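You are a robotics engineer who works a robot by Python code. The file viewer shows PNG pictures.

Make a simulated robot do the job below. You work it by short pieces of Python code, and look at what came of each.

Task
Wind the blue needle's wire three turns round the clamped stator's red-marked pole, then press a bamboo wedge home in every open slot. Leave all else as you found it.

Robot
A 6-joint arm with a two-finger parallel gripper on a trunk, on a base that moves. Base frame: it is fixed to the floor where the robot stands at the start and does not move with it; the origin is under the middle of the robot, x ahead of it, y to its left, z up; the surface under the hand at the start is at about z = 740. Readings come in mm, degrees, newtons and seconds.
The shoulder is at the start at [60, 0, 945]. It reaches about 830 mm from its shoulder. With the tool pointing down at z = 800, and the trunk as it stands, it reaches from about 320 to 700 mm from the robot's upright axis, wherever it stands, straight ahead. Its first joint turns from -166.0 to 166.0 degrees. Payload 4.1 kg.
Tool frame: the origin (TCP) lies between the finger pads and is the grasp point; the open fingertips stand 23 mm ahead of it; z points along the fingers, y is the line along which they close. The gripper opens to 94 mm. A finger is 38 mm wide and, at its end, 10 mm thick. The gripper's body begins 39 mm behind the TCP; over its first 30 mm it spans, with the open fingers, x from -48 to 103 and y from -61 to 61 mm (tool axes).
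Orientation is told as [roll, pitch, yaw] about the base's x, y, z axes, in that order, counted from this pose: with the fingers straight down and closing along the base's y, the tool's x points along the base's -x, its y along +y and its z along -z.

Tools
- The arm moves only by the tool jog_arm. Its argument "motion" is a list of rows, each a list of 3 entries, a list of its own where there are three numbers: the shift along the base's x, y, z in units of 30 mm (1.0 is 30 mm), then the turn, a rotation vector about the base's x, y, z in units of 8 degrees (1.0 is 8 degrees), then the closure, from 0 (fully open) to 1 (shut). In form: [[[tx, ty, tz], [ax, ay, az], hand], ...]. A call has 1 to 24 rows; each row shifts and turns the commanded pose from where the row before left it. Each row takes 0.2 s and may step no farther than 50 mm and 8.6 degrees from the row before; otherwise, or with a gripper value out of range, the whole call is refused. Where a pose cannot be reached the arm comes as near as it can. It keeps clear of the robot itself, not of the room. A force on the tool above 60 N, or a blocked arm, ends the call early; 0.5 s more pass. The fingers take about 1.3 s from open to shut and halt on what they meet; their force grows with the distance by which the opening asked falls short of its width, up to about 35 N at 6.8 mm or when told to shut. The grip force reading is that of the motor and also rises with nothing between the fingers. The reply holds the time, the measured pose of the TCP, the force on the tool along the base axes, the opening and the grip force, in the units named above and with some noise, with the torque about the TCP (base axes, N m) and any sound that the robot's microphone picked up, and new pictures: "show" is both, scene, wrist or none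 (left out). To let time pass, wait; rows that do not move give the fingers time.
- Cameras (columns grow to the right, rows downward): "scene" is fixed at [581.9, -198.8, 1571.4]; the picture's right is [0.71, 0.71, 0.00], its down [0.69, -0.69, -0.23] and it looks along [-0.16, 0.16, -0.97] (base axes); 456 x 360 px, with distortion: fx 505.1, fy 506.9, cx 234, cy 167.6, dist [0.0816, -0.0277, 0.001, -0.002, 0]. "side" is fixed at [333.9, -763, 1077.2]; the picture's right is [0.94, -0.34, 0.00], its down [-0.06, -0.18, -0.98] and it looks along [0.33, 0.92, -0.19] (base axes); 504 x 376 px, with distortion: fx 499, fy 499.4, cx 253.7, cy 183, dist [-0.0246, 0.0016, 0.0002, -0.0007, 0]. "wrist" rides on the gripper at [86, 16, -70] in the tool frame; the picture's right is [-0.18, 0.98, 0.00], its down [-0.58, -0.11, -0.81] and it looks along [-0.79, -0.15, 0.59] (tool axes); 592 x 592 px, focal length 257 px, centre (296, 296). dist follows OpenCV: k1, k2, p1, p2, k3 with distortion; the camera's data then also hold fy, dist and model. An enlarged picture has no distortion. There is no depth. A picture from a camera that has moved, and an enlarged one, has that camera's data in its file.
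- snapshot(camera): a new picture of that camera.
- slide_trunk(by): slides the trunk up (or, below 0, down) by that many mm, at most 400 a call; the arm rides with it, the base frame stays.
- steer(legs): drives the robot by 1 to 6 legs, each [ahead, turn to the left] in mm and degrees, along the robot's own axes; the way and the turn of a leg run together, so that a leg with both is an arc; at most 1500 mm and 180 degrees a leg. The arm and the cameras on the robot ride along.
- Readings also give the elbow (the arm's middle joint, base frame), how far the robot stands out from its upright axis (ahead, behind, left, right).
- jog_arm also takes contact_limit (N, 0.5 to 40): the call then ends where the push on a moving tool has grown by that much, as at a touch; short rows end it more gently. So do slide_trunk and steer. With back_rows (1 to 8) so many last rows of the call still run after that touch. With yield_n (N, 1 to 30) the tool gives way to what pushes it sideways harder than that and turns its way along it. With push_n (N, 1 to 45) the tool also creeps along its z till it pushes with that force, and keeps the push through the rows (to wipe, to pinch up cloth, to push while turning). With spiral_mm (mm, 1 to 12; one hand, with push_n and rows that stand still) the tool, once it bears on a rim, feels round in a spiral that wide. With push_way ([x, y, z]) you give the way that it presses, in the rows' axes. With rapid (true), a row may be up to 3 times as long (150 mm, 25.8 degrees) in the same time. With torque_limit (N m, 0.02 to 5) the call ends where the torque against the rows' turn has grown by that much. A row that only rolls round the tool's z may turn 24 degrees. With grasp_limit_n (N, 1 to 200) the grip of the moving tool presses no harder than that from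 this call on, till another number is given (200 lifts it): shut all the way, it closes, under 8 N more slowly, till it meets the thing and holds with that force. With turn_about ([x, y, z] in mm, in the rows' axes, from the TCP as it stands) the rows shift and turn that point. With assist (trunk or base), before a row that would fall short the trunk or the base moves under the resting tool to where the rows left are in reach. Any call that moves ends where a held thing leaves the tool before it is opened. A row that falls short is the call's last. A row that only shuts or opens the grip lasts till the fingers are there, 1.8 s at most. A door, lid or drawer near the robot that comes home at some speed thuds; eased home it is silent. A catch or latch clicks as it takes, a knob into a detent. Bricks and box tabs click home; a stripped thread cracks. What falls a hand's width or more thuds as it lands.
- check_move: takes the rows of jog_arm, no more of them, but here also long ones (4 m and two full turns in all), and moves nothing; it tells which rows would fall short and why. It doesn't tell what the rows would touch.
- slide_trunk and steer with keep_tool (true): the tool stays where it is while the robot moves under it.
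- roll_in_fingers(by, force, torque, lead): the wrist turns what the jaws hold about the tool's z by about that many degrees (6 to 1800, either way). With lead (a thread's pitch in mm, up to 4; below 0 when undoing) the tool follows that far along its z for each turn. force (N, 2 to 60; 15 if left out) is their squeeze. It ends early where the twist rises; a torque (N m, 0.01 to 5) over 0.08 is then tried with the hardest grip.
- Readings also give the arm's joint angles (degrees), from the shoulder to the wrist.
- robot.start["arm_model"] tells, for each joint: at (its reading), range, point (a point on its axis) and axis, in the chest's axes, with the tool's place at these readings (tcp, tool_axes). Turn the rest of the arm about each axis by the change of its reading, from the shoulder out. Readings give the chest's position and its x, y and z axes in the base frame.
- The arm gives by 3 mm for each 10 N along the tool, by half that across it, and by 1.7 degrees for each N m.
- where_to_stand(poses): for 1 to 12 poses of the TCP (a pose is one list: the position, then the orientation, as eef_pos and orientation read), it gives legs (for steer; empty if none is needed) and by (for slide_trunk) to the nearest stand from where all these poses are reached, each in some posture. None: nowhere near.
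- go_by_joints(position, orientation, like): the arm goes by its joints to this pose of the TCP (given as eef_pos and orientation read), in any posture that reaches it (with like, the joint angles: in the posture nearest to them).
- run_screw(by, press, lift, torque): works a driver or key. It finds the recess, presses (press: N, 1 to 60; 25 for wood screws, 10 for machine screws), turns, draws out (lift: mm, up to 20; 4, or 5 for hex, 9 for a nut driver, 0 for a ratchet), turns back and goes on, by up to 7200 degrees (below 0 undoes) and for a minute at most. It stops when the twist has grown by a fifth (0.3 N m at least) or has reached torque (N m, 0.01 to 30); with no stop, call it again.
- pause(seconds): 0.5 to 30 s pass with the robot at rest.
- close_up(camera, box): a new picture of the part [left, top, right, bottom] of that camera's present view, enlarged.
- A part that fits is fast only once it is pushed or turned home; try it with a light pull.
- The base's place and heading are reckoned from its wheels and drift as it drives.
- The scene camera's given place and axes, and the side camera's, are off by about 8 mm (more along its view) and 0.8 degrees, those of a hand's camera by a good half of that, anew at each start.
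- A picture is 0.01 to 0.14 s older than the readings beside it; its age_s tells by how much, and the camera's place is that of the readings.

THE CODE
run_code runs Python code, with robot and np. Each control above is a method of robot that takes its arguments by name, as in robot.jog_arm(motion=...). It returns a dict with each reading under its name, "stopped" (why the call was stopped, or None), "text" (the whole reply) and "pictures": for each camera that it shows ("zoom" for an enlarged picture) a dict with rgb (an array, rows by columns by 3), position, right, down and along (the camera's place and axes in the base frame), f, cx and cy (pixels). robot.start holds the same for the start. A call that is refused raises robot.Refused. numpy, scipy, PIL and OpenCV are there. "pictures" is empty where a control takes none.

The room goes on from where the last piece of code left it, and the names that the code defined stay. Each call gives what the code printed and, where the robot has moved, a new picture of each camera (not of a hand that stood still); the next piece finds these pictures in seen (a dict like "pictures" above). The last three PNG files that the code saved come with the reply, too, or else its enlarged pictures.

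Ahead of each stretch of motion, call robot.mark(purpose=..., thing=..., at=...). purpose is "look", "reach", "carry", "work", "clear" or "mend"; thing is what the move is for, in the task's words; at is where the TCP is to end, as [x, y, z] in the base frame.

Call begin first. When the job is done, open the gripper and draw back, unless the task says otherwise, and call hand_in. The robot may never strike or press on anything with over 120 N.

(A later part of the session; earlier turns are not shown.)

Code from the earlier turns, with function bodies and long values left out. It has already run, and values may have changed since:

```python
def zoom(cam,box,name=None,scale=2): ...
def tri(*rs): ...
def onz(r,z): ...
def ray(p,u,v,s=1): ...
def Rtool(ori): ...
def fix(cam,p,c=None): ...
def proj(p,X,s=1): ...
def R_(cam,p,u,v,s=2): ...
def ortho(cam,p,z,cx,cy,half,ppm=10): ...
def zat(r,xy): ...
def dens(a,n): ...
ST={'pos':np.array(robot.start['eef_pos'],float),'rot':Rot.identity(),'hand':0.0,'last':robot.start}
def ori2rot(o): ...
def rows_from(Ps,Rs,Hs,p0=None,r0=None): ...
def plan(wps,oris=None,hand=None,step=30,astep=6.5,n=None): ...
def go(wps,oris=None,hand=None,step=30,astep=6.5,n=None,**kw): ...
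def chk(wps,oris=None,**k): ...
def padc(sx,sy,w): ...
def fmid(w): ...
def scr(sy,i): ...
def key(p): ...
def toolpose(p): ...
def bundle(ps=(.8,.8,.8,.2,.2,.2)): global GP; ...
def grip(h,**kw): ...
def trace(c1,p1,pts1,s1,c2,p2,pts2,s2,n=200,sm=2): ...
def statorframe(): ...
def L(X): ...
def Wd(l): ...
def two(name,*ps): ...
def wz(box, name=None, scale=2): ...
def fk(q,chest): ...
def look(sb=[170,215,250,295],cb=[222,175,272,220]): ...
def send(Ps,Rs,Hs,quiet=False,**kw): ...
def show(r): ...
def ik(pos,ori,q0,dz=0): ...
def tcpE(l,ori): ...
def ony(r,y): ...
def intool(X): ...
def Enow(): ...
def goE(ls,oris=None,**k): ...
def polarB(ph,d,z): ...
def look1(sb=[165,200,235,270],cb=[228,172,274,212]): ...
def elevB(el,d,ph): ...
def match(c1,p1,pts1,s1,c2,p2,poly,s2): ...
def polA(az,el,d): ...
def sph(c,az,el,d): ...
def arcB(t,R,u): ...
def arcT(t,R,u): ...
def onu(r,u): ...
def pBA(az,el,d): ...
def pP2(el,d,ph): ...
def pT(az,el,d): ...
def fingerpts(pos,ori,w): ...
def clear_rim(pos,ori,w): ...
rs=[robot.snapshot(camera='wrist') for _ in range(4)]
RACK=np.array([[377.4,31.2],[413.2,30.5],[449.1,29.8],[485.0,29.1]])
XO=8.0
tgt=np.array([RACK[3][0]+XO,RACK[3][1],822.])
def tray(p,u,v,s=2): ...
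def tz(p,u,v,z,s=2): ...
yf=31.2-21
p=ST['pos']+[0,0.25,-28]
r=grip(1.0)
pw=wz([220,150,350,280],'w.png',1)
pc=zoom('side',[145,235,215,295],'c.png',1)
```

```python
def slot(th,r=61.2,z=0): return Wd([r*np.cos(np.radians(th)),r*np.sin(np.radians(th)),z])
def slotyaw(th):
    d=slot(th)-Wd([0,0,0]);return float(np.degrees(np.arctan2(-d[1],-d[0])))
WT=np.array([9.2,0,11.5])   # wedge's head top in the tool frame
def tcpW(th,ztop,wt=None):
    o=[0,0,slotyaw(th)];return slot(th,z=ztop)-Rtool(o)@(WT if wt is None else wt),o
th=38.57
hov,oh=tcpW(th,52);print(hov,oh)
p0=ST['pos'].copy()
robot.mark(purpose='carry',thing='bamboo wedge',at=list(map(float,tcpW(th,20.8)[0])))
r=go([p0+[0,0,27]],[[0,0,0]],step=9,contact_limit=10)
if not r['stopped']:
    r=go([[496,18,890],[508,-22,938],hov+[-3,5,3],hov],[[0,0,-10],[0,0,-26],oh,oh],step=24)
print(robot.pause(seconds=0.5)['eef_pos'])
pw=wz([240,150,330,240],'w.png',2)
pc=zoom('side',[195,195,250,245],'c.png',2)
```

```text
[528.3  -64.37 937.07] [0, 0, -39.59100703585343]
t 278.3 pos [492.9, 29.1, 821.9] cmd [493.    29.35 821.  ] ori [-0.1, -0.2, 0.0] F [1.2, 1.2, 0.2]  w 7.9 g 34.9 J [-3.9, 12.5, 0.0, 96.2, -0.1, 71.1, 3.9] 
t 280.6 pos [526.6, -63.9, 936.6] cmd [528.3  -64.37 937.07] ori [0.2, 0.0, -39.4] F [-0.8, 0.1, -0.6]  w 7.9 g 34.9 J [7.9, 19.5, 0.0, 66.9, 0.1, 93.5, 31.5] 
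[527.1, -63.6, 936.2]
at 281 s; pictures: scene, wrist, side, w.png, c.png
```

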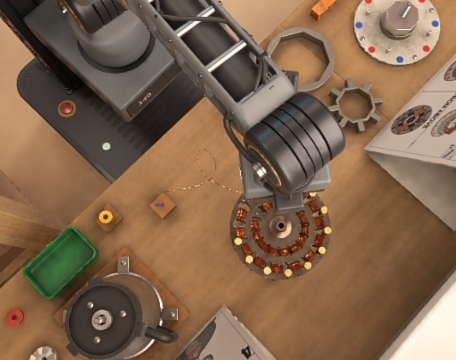

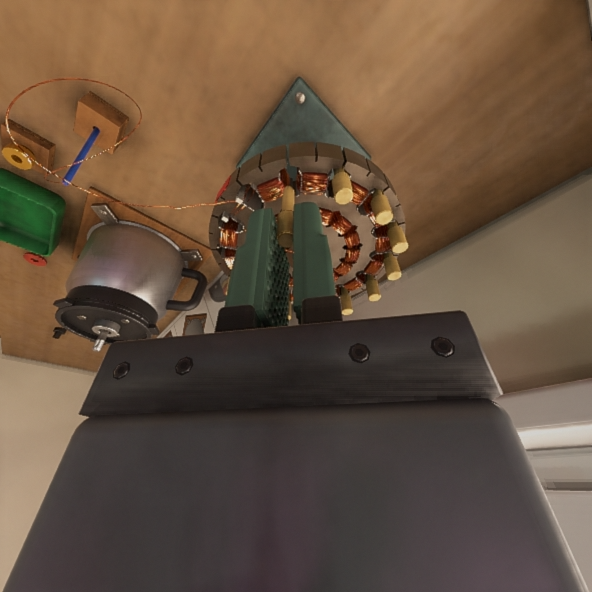

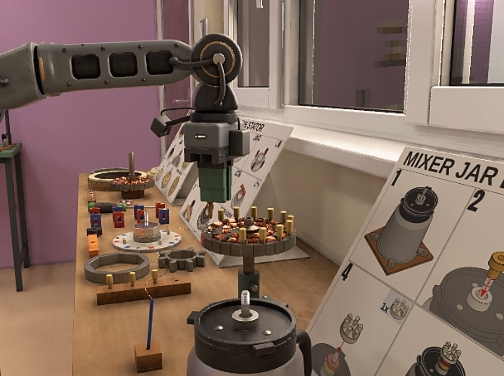

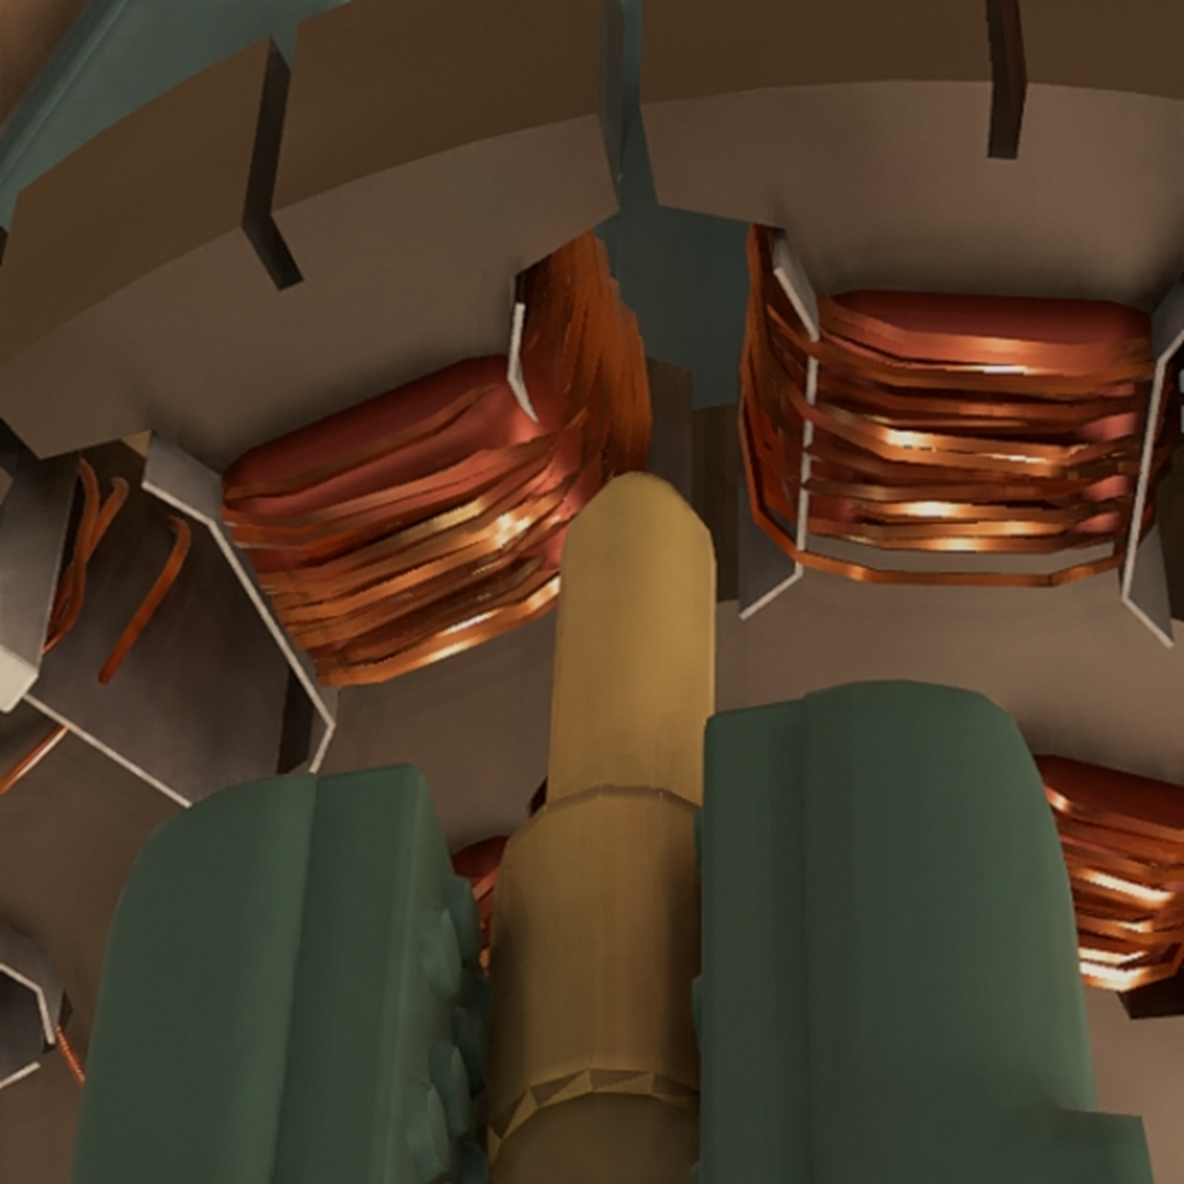

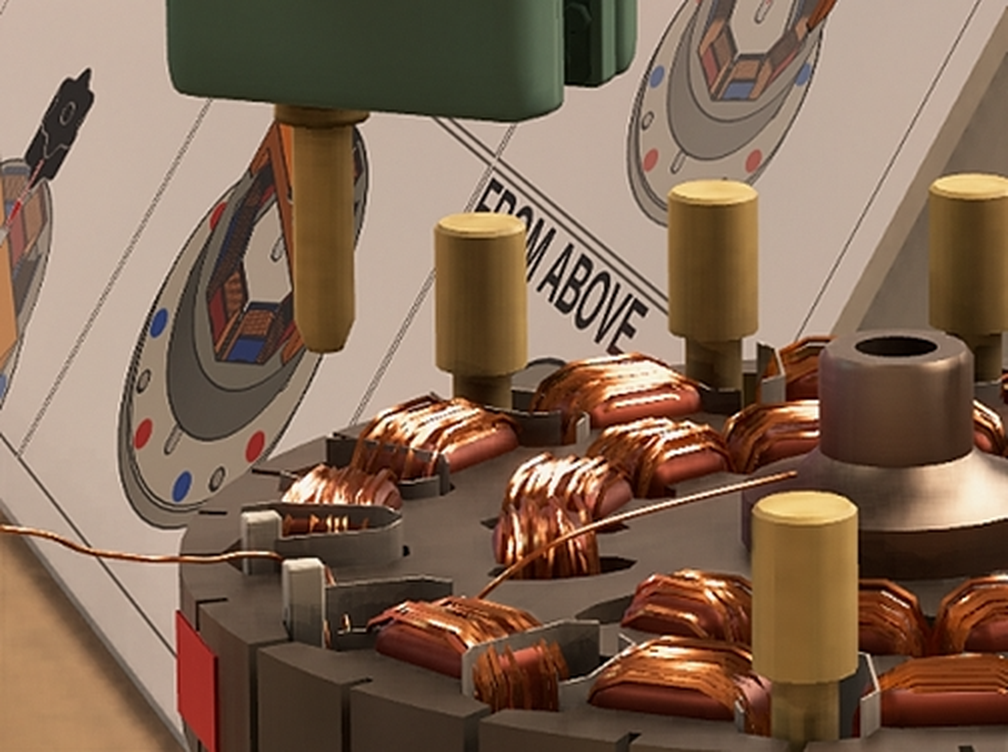

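```python
from scipy.optimize import least_squares
def pol(th,r,z=0,t=0):
    c,s=np.cos(np.radians(th)),np.sin(np.radians(th));return Wd([r*c-t*s,r*s+t*c,z])
fc=fix('side',pc)
for a_,uv in [(64.29,(480,222)),(90,(713,190)),(-64.29,(806,505))]:
    print(a_,proj(fc,slot(a_,z=20.8),2).round(1),uv)
print('axis',proj(fc,[slot(th,z=z) for z in (0,13,36)],2).round(1))
# wrist: stator features
feat=[((619,107.5),pol(th,69.2)),((639,207),pol(th,65.1)),((257.5,219.5),pol(th-12.857,69.2)),((1008,83),pol(th+12.857,69.2)),((285,30),pol(th-12.857,69.2,-16))]
def fitw(p,feat,s=2):
    f=fix('wrist',p)
    def res(x): return np.concatenate([proj(f,X+x,s)-np.array(uv) for uv,X in feat])
    q=least_squares(res,np.zeros(3));return q.x,res(q.x).round(1)
print(fitw(pw,feat))
print('mouth inner r',[np.hypot(*L(onz(R_('wrist',pw,*uv),873.57))[:2]).round(2) for uv in [(619,107.5),(639,207),(257.5,219.5),(290,285),(1008,83),(1002,157)]])
```

```text
64.29 [480.1 220.7] (480, 222)
90 [713.5 188.6] (713, 190)
-64.29 [806.  503.5] (806, 505)
axis [[318.5 479.6]
 [316.7 352.3]
 [313.5 125. ]]
(array([ 0.42,  0.64, -1.36]), array([-1. ,  1.2, -0.5,  2.3, -0.1, -0.6,  0.2, -0.3,  1.6, -2.8]))
mouth inner r [np.float64(69.98), np.float64(65.97), np.float64(69.68), np.float64(66.77), np.float64(70.09), np.float64(67.21)]
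at 281 s; pictures: none, as the robot has not moved
```

```python
def tx(p,u,v,x,s=2):
    o,d=tray(p,u,v,s);return o+d*(x-o[0])/d[0]
print('shank low',tx(pw,638.5,560,9.2).round(2),'shank high',tx(pw,630,780,9.2).round(2))
dx,_=fitw(pw,feat)
def intoolp(p,X): return p['R'].T@(X-p['tcp'])
print('slot in tool',intoolp(pw,slot(th)+dx).round(2),'no fit',intoolp(pw,slot(th)).round(2))
o_,d_=R_('side',pc,324,347);print('tip',tri((o_,d_),R_('wrist',pw,641,520)),slot(th))
```

```text
shank low [ 9.2   0.15 46.5 ] shank high [ 9.2   0.06 32.82]
slot in tool [ 9.27  0.64 64.86] no fit [ 9.19 -0.12 63.5 ]
tip (array([521.82, -58.74, 887.05]), [0.1, 0.1]) [521.21 -58.51 873.57]
at 281 s; pictures: none, as the robot has not moved
```

```python
p0=ST['pos']+np.array([-0.5,1.05,0]);ztop0=51.2;zc0=ST['pos'][2]
def ztop(): return ztop0+ST['pos'][2]-zc0
robot.mark(purpose='carry',thing='bamboo wedge',at=list(map(float,p0+[0,0,20.8-ztop0])))
r=go([p0+[0,0,-6],p0+[0,0,21.5-ztop0]],[oh,oh],step=3,contact_limit=6)
print(ztop(),r['stopped'],robot.pause(seconds=0.5)['mean force'])
pw=wz([240,160,330,250],'w.png',2)
pc=zoom('side',[195,195,250,245],'c.png',2)
```

```text
t 283.6 pos [526.9, -63.1, 907.3] cmd [527.8  -63.32 907.37] ori [0.2, 0.0, -39.4] F [0.2, 0.7, 0.4]  w 7.9 g 35.5 J [7.7, 18.7, 0.0, 73.2, 0.1, 88.1, 31.6] 
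21.5 None [0.09, 0.17, 0.11]
at 284 s; pictures: scene, wrist, side, w.png, c.png
```

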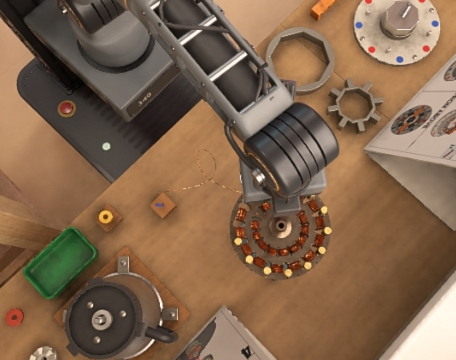

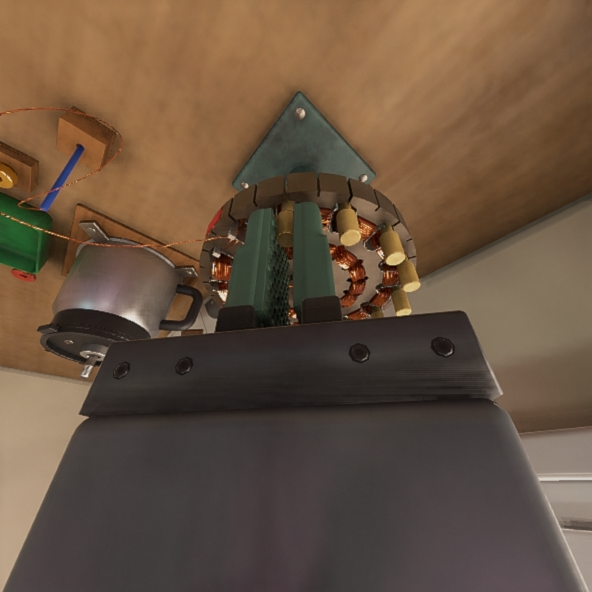

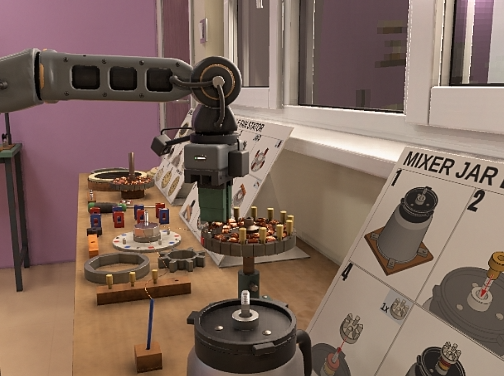

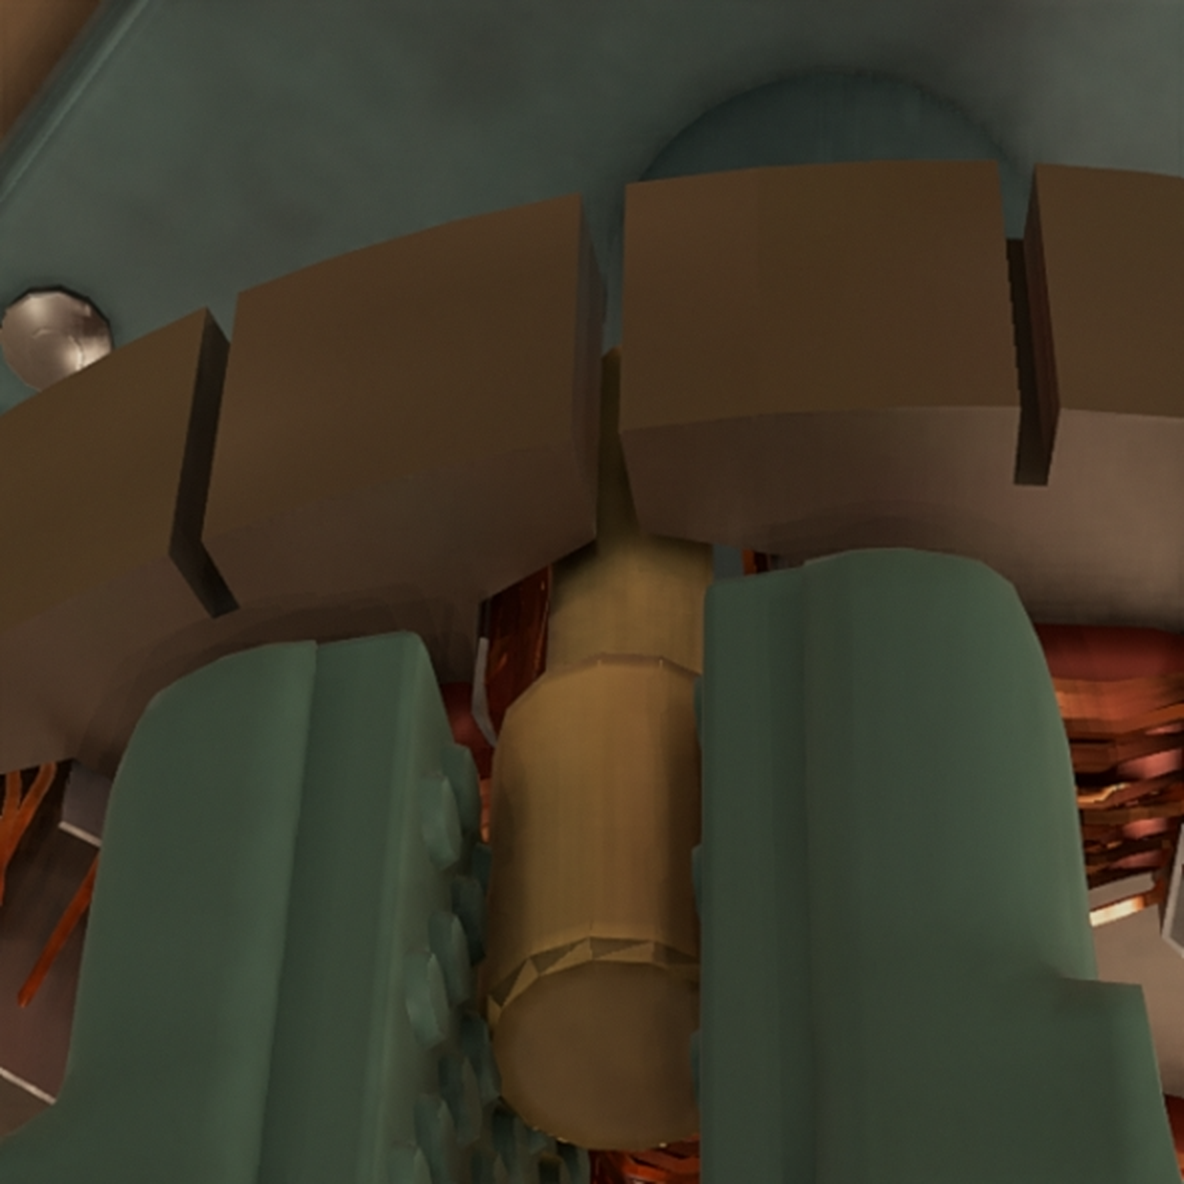

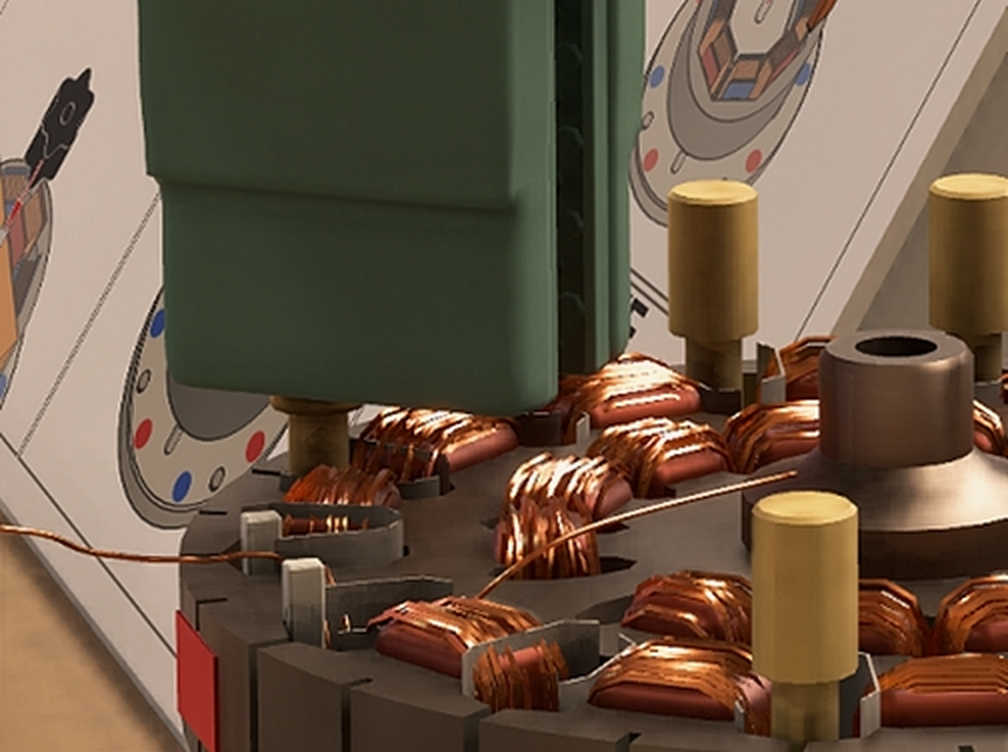

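```python
p0=ST['pos'].copy()
robot.mark(purpose='work',thing='bamboo wedge',at=list(map(float,p0+[0,0,-2])))
r=go([p0+[0,0,-6]],[oh],step=1,contact_limit=15)
print(r['text']);print(ztop(),robot.pause(seconds=0.5)['mean force'])
pw=wz([240,160,330,250],'w.png',1)
pc=zoom('side',[195,195,250,245],'c.png',2)
```

```text
t 286.0 pos [527.7, -62.6, 904.7] cmd [527.8  -63.32 901.37] ori [0.3, 0.0, -39.4] F [1.2, 2.6, 8.2]  w 7.9 g 34.0 J [7.8, 18.6, 0.0, 73.7, 0.3, 87.5, 31.6] 
   ['heard: snap']
clock: 286.0
eef_pos: [527.7, -62.6, 904.7]
orientation: [0.3, 0.0, -39.4]
force: [1.2, 2.6, 8.2]
moment: [0.15, 0.05, -0.01]
width: 7.9
grip_force: 34.0
joint angles: [7.8, 18.6, 0.0, 73.7, 0.3, 87.5, 31.6]
elbow: [195.9, -19.5, 1060.0]
joints allow a turn about the tool's z of: [140.0, -200.0]
trunk travel left (down, up): [-205.0, 385.0]
robot x, y, heading: [-1.6, -0.8, 0.1]
stands out: [579.0, 255.0, 268.0, 268.0]
chest position: [-0.6, 0.3, 776.0]
chest axes: [[1.0, 0.0001, 0.0004], [-0.0001, 1.0, -0.0004], [-0.0004, 0.0004, 1.0]]
heard: snap
15.5 [0.67, 2.85, 8.69]
at 287 s; pictures: scene, wrist, side, w.png, c.png
```

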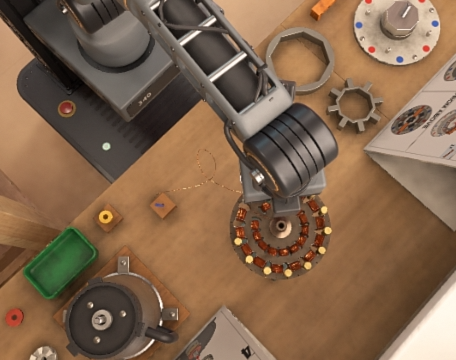

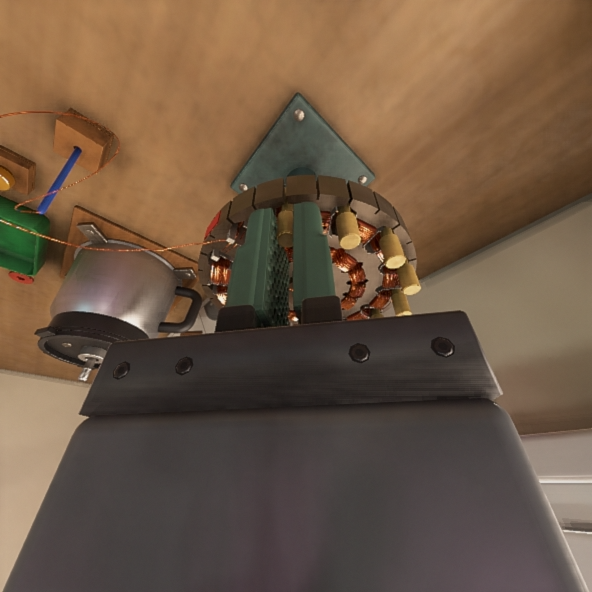

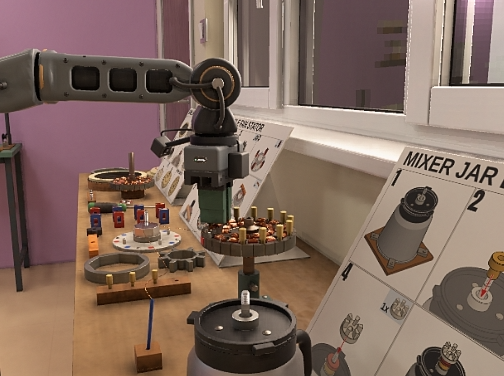

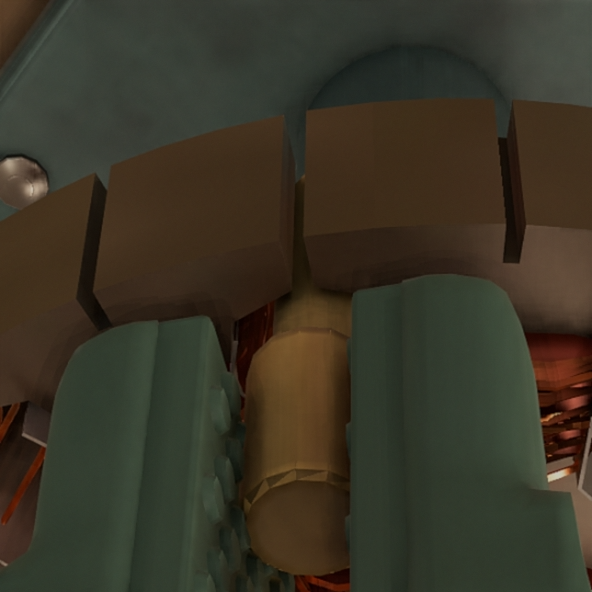

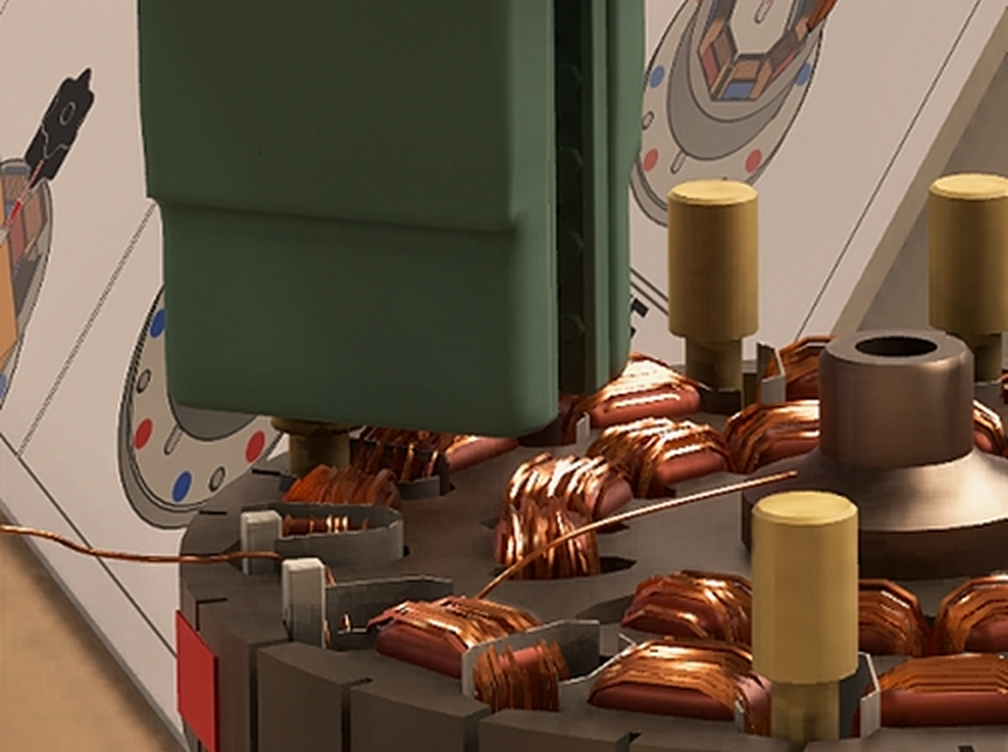

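```python
p0=ST['pos'].copy()
robot.mark(purpose='work',thing='bamboo wedge',at=list(map(float,p0+[0,0,3.5])))
r=go([p0+[0,0,5.2]],[oh],step=1.8)
q=robot.pause(seconds=0.5);print(q['mean force'],q['eef_pos'],[l for l in q['text'].split('\n') if 'heard' in l])
pc=zoom('side',[195,195,250,245],'c.png',2)
```

```text
t 287.4 pos [527.8, -62.6, 904.7] cmd [527.8  -63.32 906.57] ori [0.2, 0.2, -39.4] F [-1.1, 3.8, -2.1]  w 7.9 g 35.3 J [7.8, 18.7, 0.0, 73.4, 0.3, 87.9, 31.6] 
[-0.33, 3.02, -1.87] [527.8, -62.6, 904.7] []
at 288 s; pictures: scene, wrist, side, c.png
```

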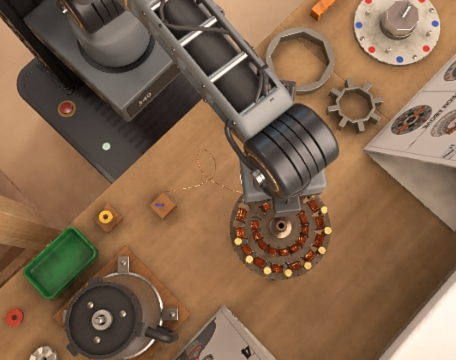

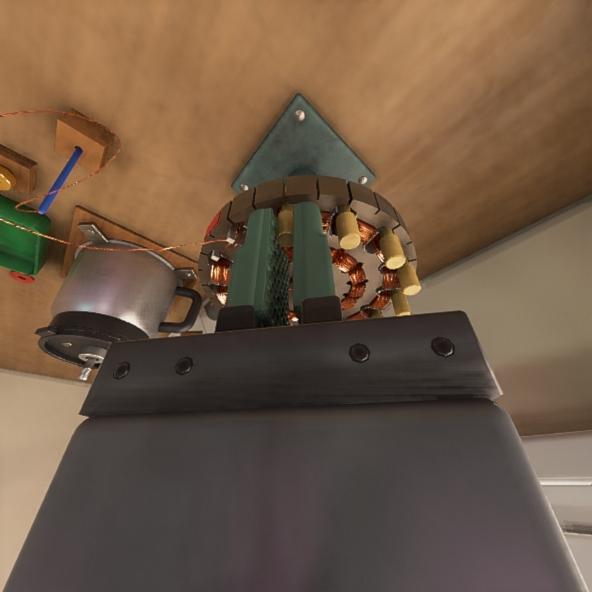

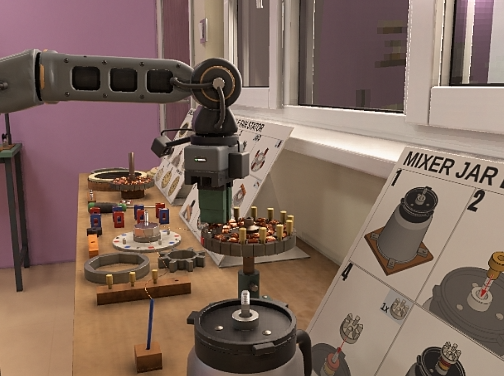

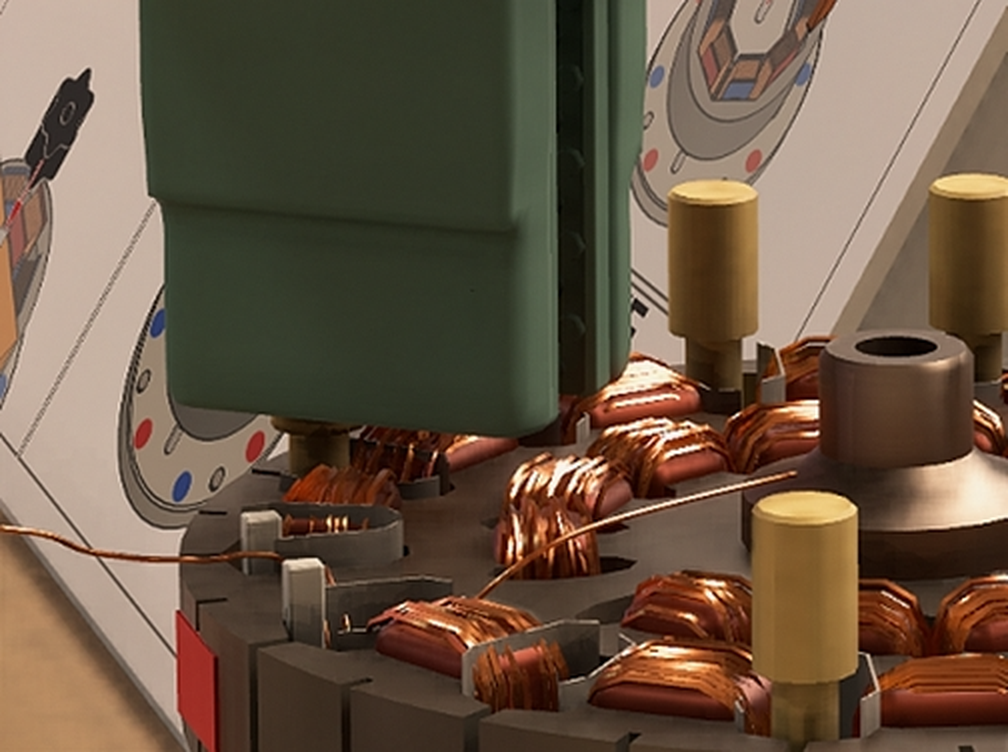

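```python
def release_and_next(k):
    p0=ST['pos'].copy();o0=list(ST['rot'].as_euler('xyz',degrees=True))
    robot.mark(purpose='clear',thing='bamboo wedge',at=list(map(float,p0+[0,0,22])))
    send([p0+[0,0,-1.2]],[ST['rot']],[1-14/94],quiet=True)
    go([p0+[0,0,22]],[o0],step=12)
    t=np.array([RACK[k][0]+XO,RACK[k][1],822.])
    robot.mark(purpose='reach',thing='bamboo wedge',at=[float(t[0]),float(t[1]),794.0])
    a=p0+[0,0,22];mid=np.array([a[0]*0.55+t[0]*0.45,-22,930.])
    return go([mid,[t[0]+6,22,866],t],[[0,0,o0[2]*0.55],[0,0,o0[2]*0.1],[0,0,0]],hand=1-22/94,step=24)
r=release_and_next(2)
print(robot.pause(seconds=0.5)['eef_pos'])
pw=wz([220,110,350,240],'w.png',2)
pc=zoom('side',[125,195,265,300],'c.png',2)
```

```text
t 289.7 pos [528.4, -62.0, 929.1] cmd [527.8  -63.32 928.57] ori [0.1, -0.4, -39.4] F [-0.2, -0.3, -0.3]  w 14.3 g 0.0 J [7.6, 18.9, 0.0, 69.3, -0.1, 91.5, 31.7] 
t 292.1 pos [456.9, 30.2, 822.5] cmd [457.1  29.8 822. ] ori [0.1, 0.1, 0.1] F [-0.4, 0.1, 0.5]  w 22.0 g 0.1 J [-4.3, 6.1, 0.0, 104.1, 0.2, 69.7, 4.1] 
[457.1, 30.4, 822.6]
at 293 s; pictures: scene, wrist, side, w.png, c.png
```

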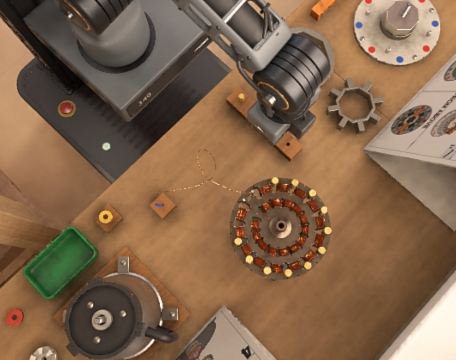

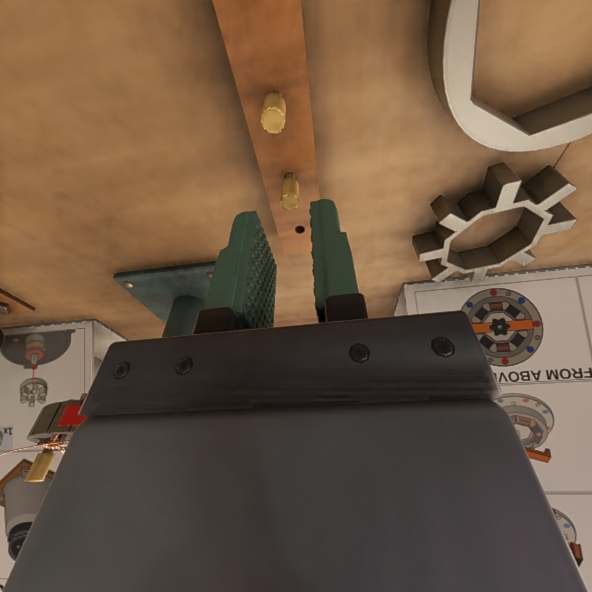

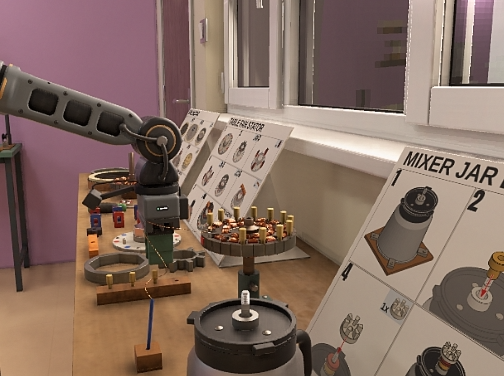

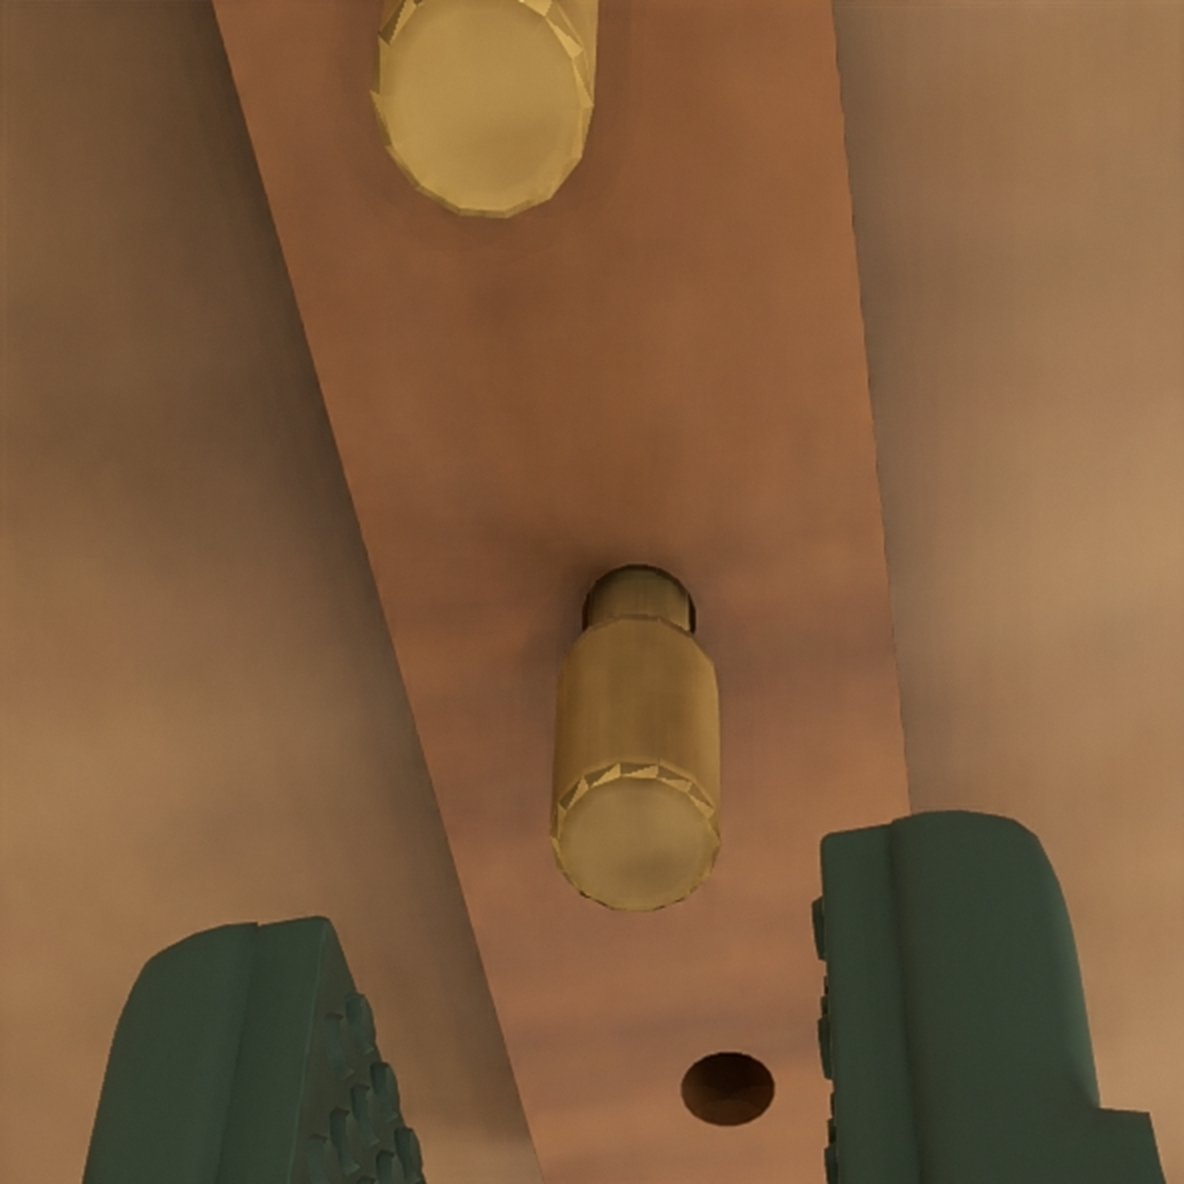

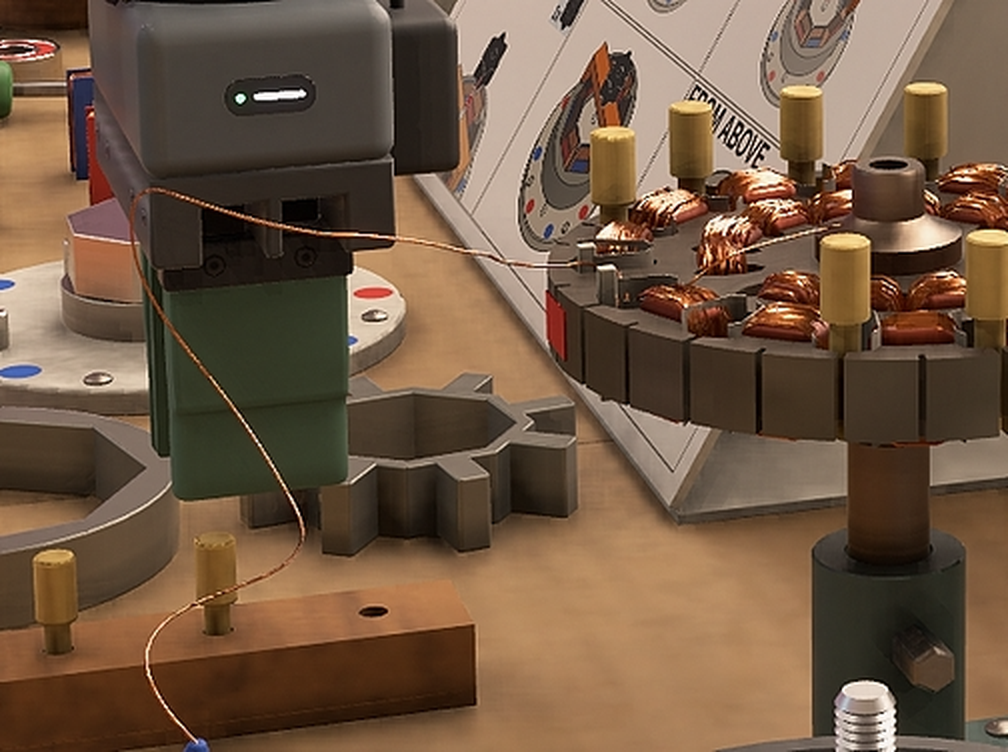

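```python
fc=fix('side',pc);print('wedge1 top',proj(fc,slot(38.57,z=20.8),2).round(1),'seen (613,134)')
def pick(uv,zt=39.7):
    w=tz(pw,*uv,zt);print('wedge in tool',w.round(2))
    p=ST['pos']+np.array([9.2-w[0],w[1]+0.15,-(zt-11.5)])
    robot.mark(purpose='reach',thing='bamboo wedge',at=list(map(float,p)))
    a=ST['pos']*0.6+p*0.4;a[:2]=p[:2]
    go([a,p],[[0,0,0]]*2,hand=1-17/94,step=14)
    r=grip(1.0);return r
def carry(th,via):
    hov,oh=tcpW(th,50);hov=hov+np.array([-0.3,0.8,0]);p0=ST['pos'].copy()
    robot.mark(purpose='carry',thing='bamboo wedge',at=list(map(float,tcpW(th,20.8)[0])))
    r=go([p0+[0,0,27]],[[0,0,0]],step=9,contact_limit=10)
    if r['stopped']: return r,oh
    n=len(via)
    r=go(via+[hov+[-2,4,5],hov],[[0,0,oh[2]*(i+1)/(n+1)] for i in range(n)]+[oh,oh],step=24)
    return r,oh
r=pick((636,844))
th=12.857
if 7<r['width']<9.5:
    r,oh=carry(th,[[468,18,892],[490,-30,944]])
    print(robot.pause(seconds=0.5)['eef_pos'])
    pw=wz([240,150,330,240],'w.png',2)
    pc=zoom('side',[190,200,245,250],'c.png',2)
```

```text
wedge1 top [612.  130.9] seen (613,134)
wedge in tool [ 7.93  0.65 39.7 ]
t 293.8 pos [458.6, 31.0, 793.6] cmd [458.37  30.6  793.8 ] ori [0.1, 0.1, 0.1] F [0.1, -0.4, -0.3]  w 17.0 g 0.0 J [-4.3, 7.9, 0.0, 107.1, 0.2, 65.0, 4.2] 
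t 294.6 pos [457.5, 29.4, 794.0] cmd [458.37  30.6  793.8 ] ori [0.1, 0.1, 0.1] F [-1.0, 0.1, 0.0] [-0.01, 0.03, -0.05] w 8.0 g 34.9 J [-4.3, 7.8, 0.0, 107.0, 0.2, 65.2, 4.2] 
t 296.2 pos [458.0, 29.6, 820.6] cmd [458.37  30.6  820.8 ] ori [0.1, 0.1, 0.1] F [-0.8, -0.1, 0.0]  w 8.0 g 35.3 J [-4.2, 6.5, 0.0, 103.9, 0.2, 69.6, 4.1] 
t 298.6 pos [518.3, -85.0, 934.6] cmd [517.59 -84.24 935.07] ori [0.1, 0.3, -13.6] F [-0.2, -0.1, 0.3]  w 8.0 g 35.5 J [10.6, 18.0, 0.0, 69.3, 0.0, 92.8, 3.0] 
[518.1, -84.6, 935.1]
at 299 s; pictures: scene, wrist, side, w.png, c.png
```

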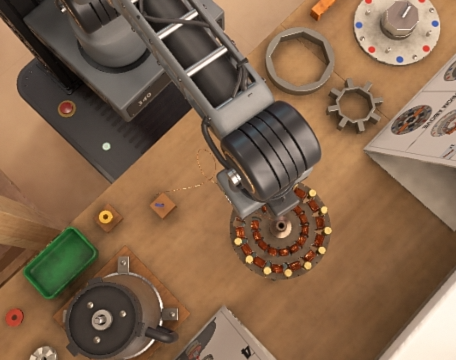

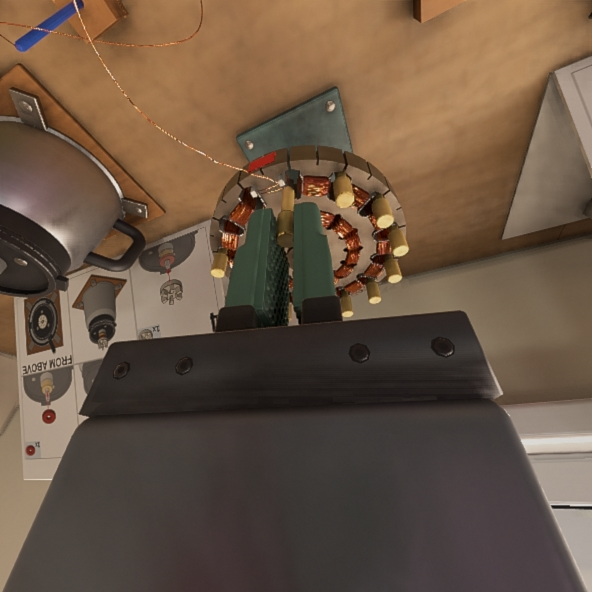

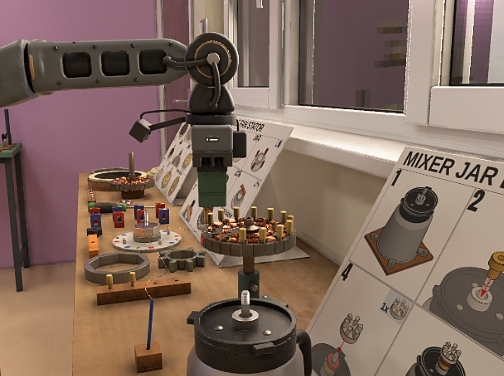

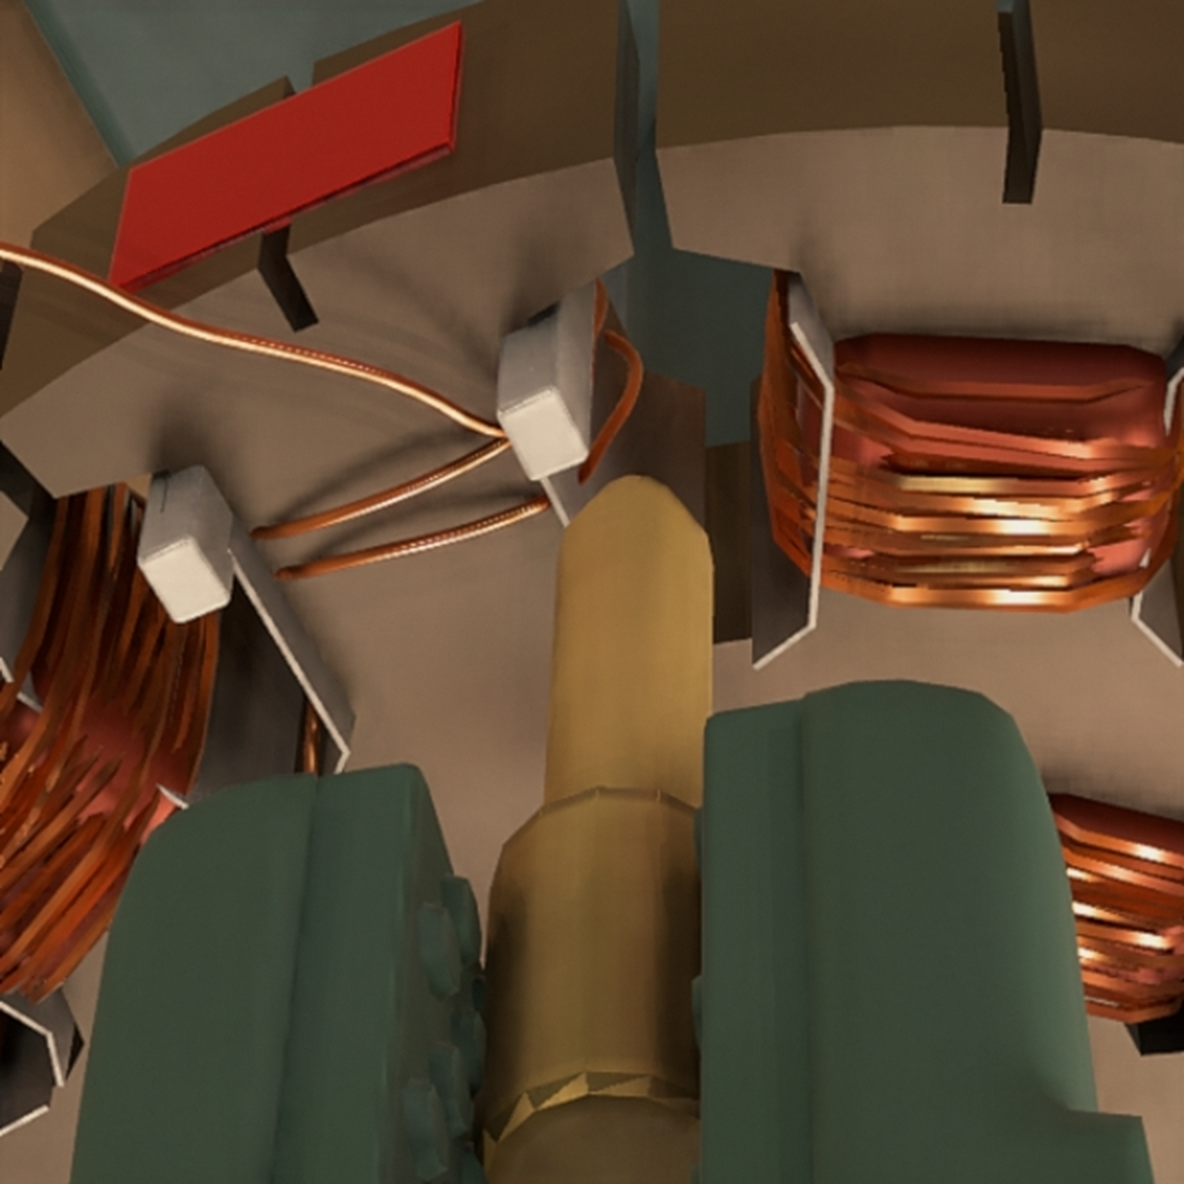

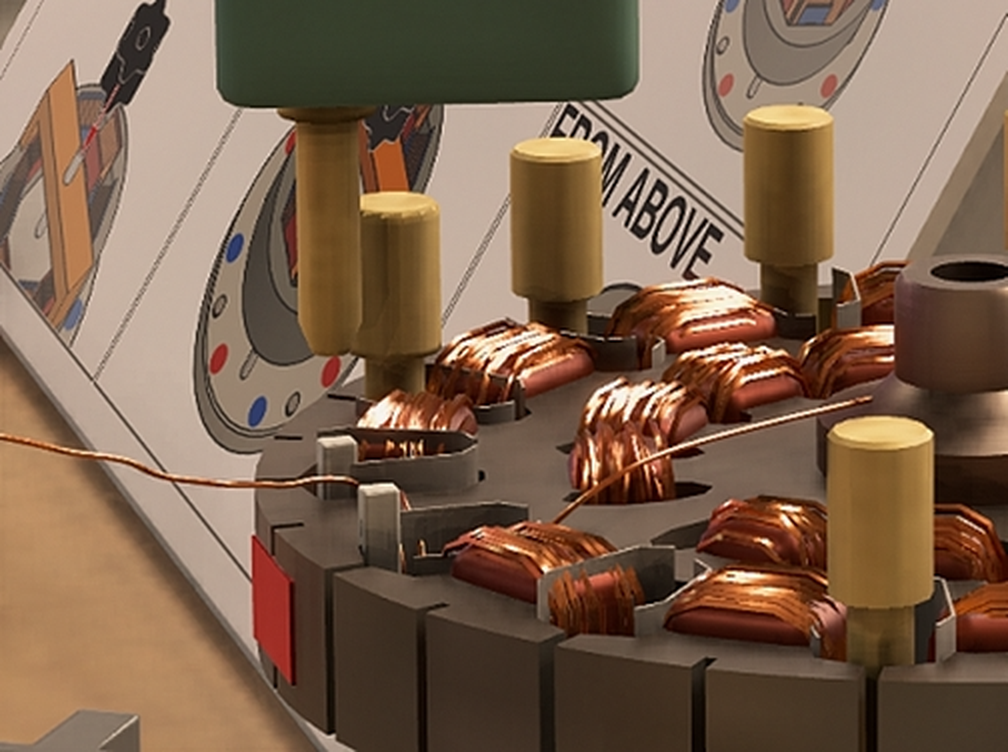

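```python
def offset(th,mo,mi,nl,nr,shank,tip_side):
    feat=[(mo,pol(th,69.2)),(mi,pol(th,65.1))]+([(nl,pol(th-12.857,69.2))] if nl else [])+([(nr,pol(th+12.857,69.2))] if nr else [])
    dx,res=fitw(pw,feat);s=intoolp(pw,slot(th)+dx);w=tx(pw,*shank,9.2)
    dy=s[1]-w[1];ty=pw['R'][:,1]
    o_,d_=R_('side',pc,*tip_side);n=np.array([d_[1],-d_[0],0]);n/=np.linalg.norm(n)
    ds=n@(slot(th)-o_)
    D=np.linalg.solve(np.array([ty[:2],n[:2]]),[dy,ds])
    k=np.hypot(*(slot(th)-o_)[:2])/np.hypot(*d_[:2]);zt=(o_+k*d_)[2]-873.57
    print('fit',dx.round(2),res,'slot',s.round(2),'wedge',w.round(2),'dy',dy.round(2),'ds',ds.round(2),'tip z',zt.round(2),'D',D.round(2))
    return np.array([D[0],D[1],0]),zt
D,zt=offset(th,(635,155),(654,251.5),(272.5,260.5),(1022,128),(635.5,565),(330,351))
fc=fix('side',pc);print(proj(fc,[slot(38.57,z=20.8),slot(64.29,z=20.8)],2).round(1),'seen (397,201) (556,148)')
```

```text
fit [ 1.04  1.46 -2.34] [-1.3 -1.9 -0.5  1.   1.1  0.3  0.7  0.6] slot [ 7.93  1.   63.85] wedge [ 9.2   0.03 46.21] dy 0.96 ds 0.27 tip z 12.83 D [0.49 0.87]
[[391.2 200.5]
 [555.7 145.7]] seen (397,201) (556,148)
at 299 s; pictures: none, as the robot has not moved
```

```python
def insert(D,zt):
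    p0=ST['pos']+D;trav=zt+18.4
    robot.mark(purpose='carry',thing='bamboo wedge',at=list(map(float,p0+[0,0,-trav])))
    r=go([p0+[0,0,-5],p0+[0,0,-trav+2.2]],[oh,oh],step=3,contact_limit=5)
    print('left to home',ST['pos'][2]-(p0[2]-trav),r['stopped']);return r,p0+[0,0,-trav]
r,home=insert(D,zt)
print(robot.pause(seconds=0.5)['mean force'])
pw=wz([240,160,330,250],'w.png',2)
pc=zoom('side',[190,200,245,250],'c.png',2)
```

```text
t 301.5 pos [518.7, -83.7, 908.2] cmd [518.08 -83.37 906.04] ori [0.1, 0.2, -13.6] F [-0.2, 0.2, 0.5]  w 8.0 g 34.9 J [10.4, 17.4, 0.0, 75.0, 0.0, 87.6, 3.2] 
left to home 2.199999999999932 None
[0.4, 0.29, -0.54]
at 302 s; pictures: scene, wrist, side, w.png, c.png
```

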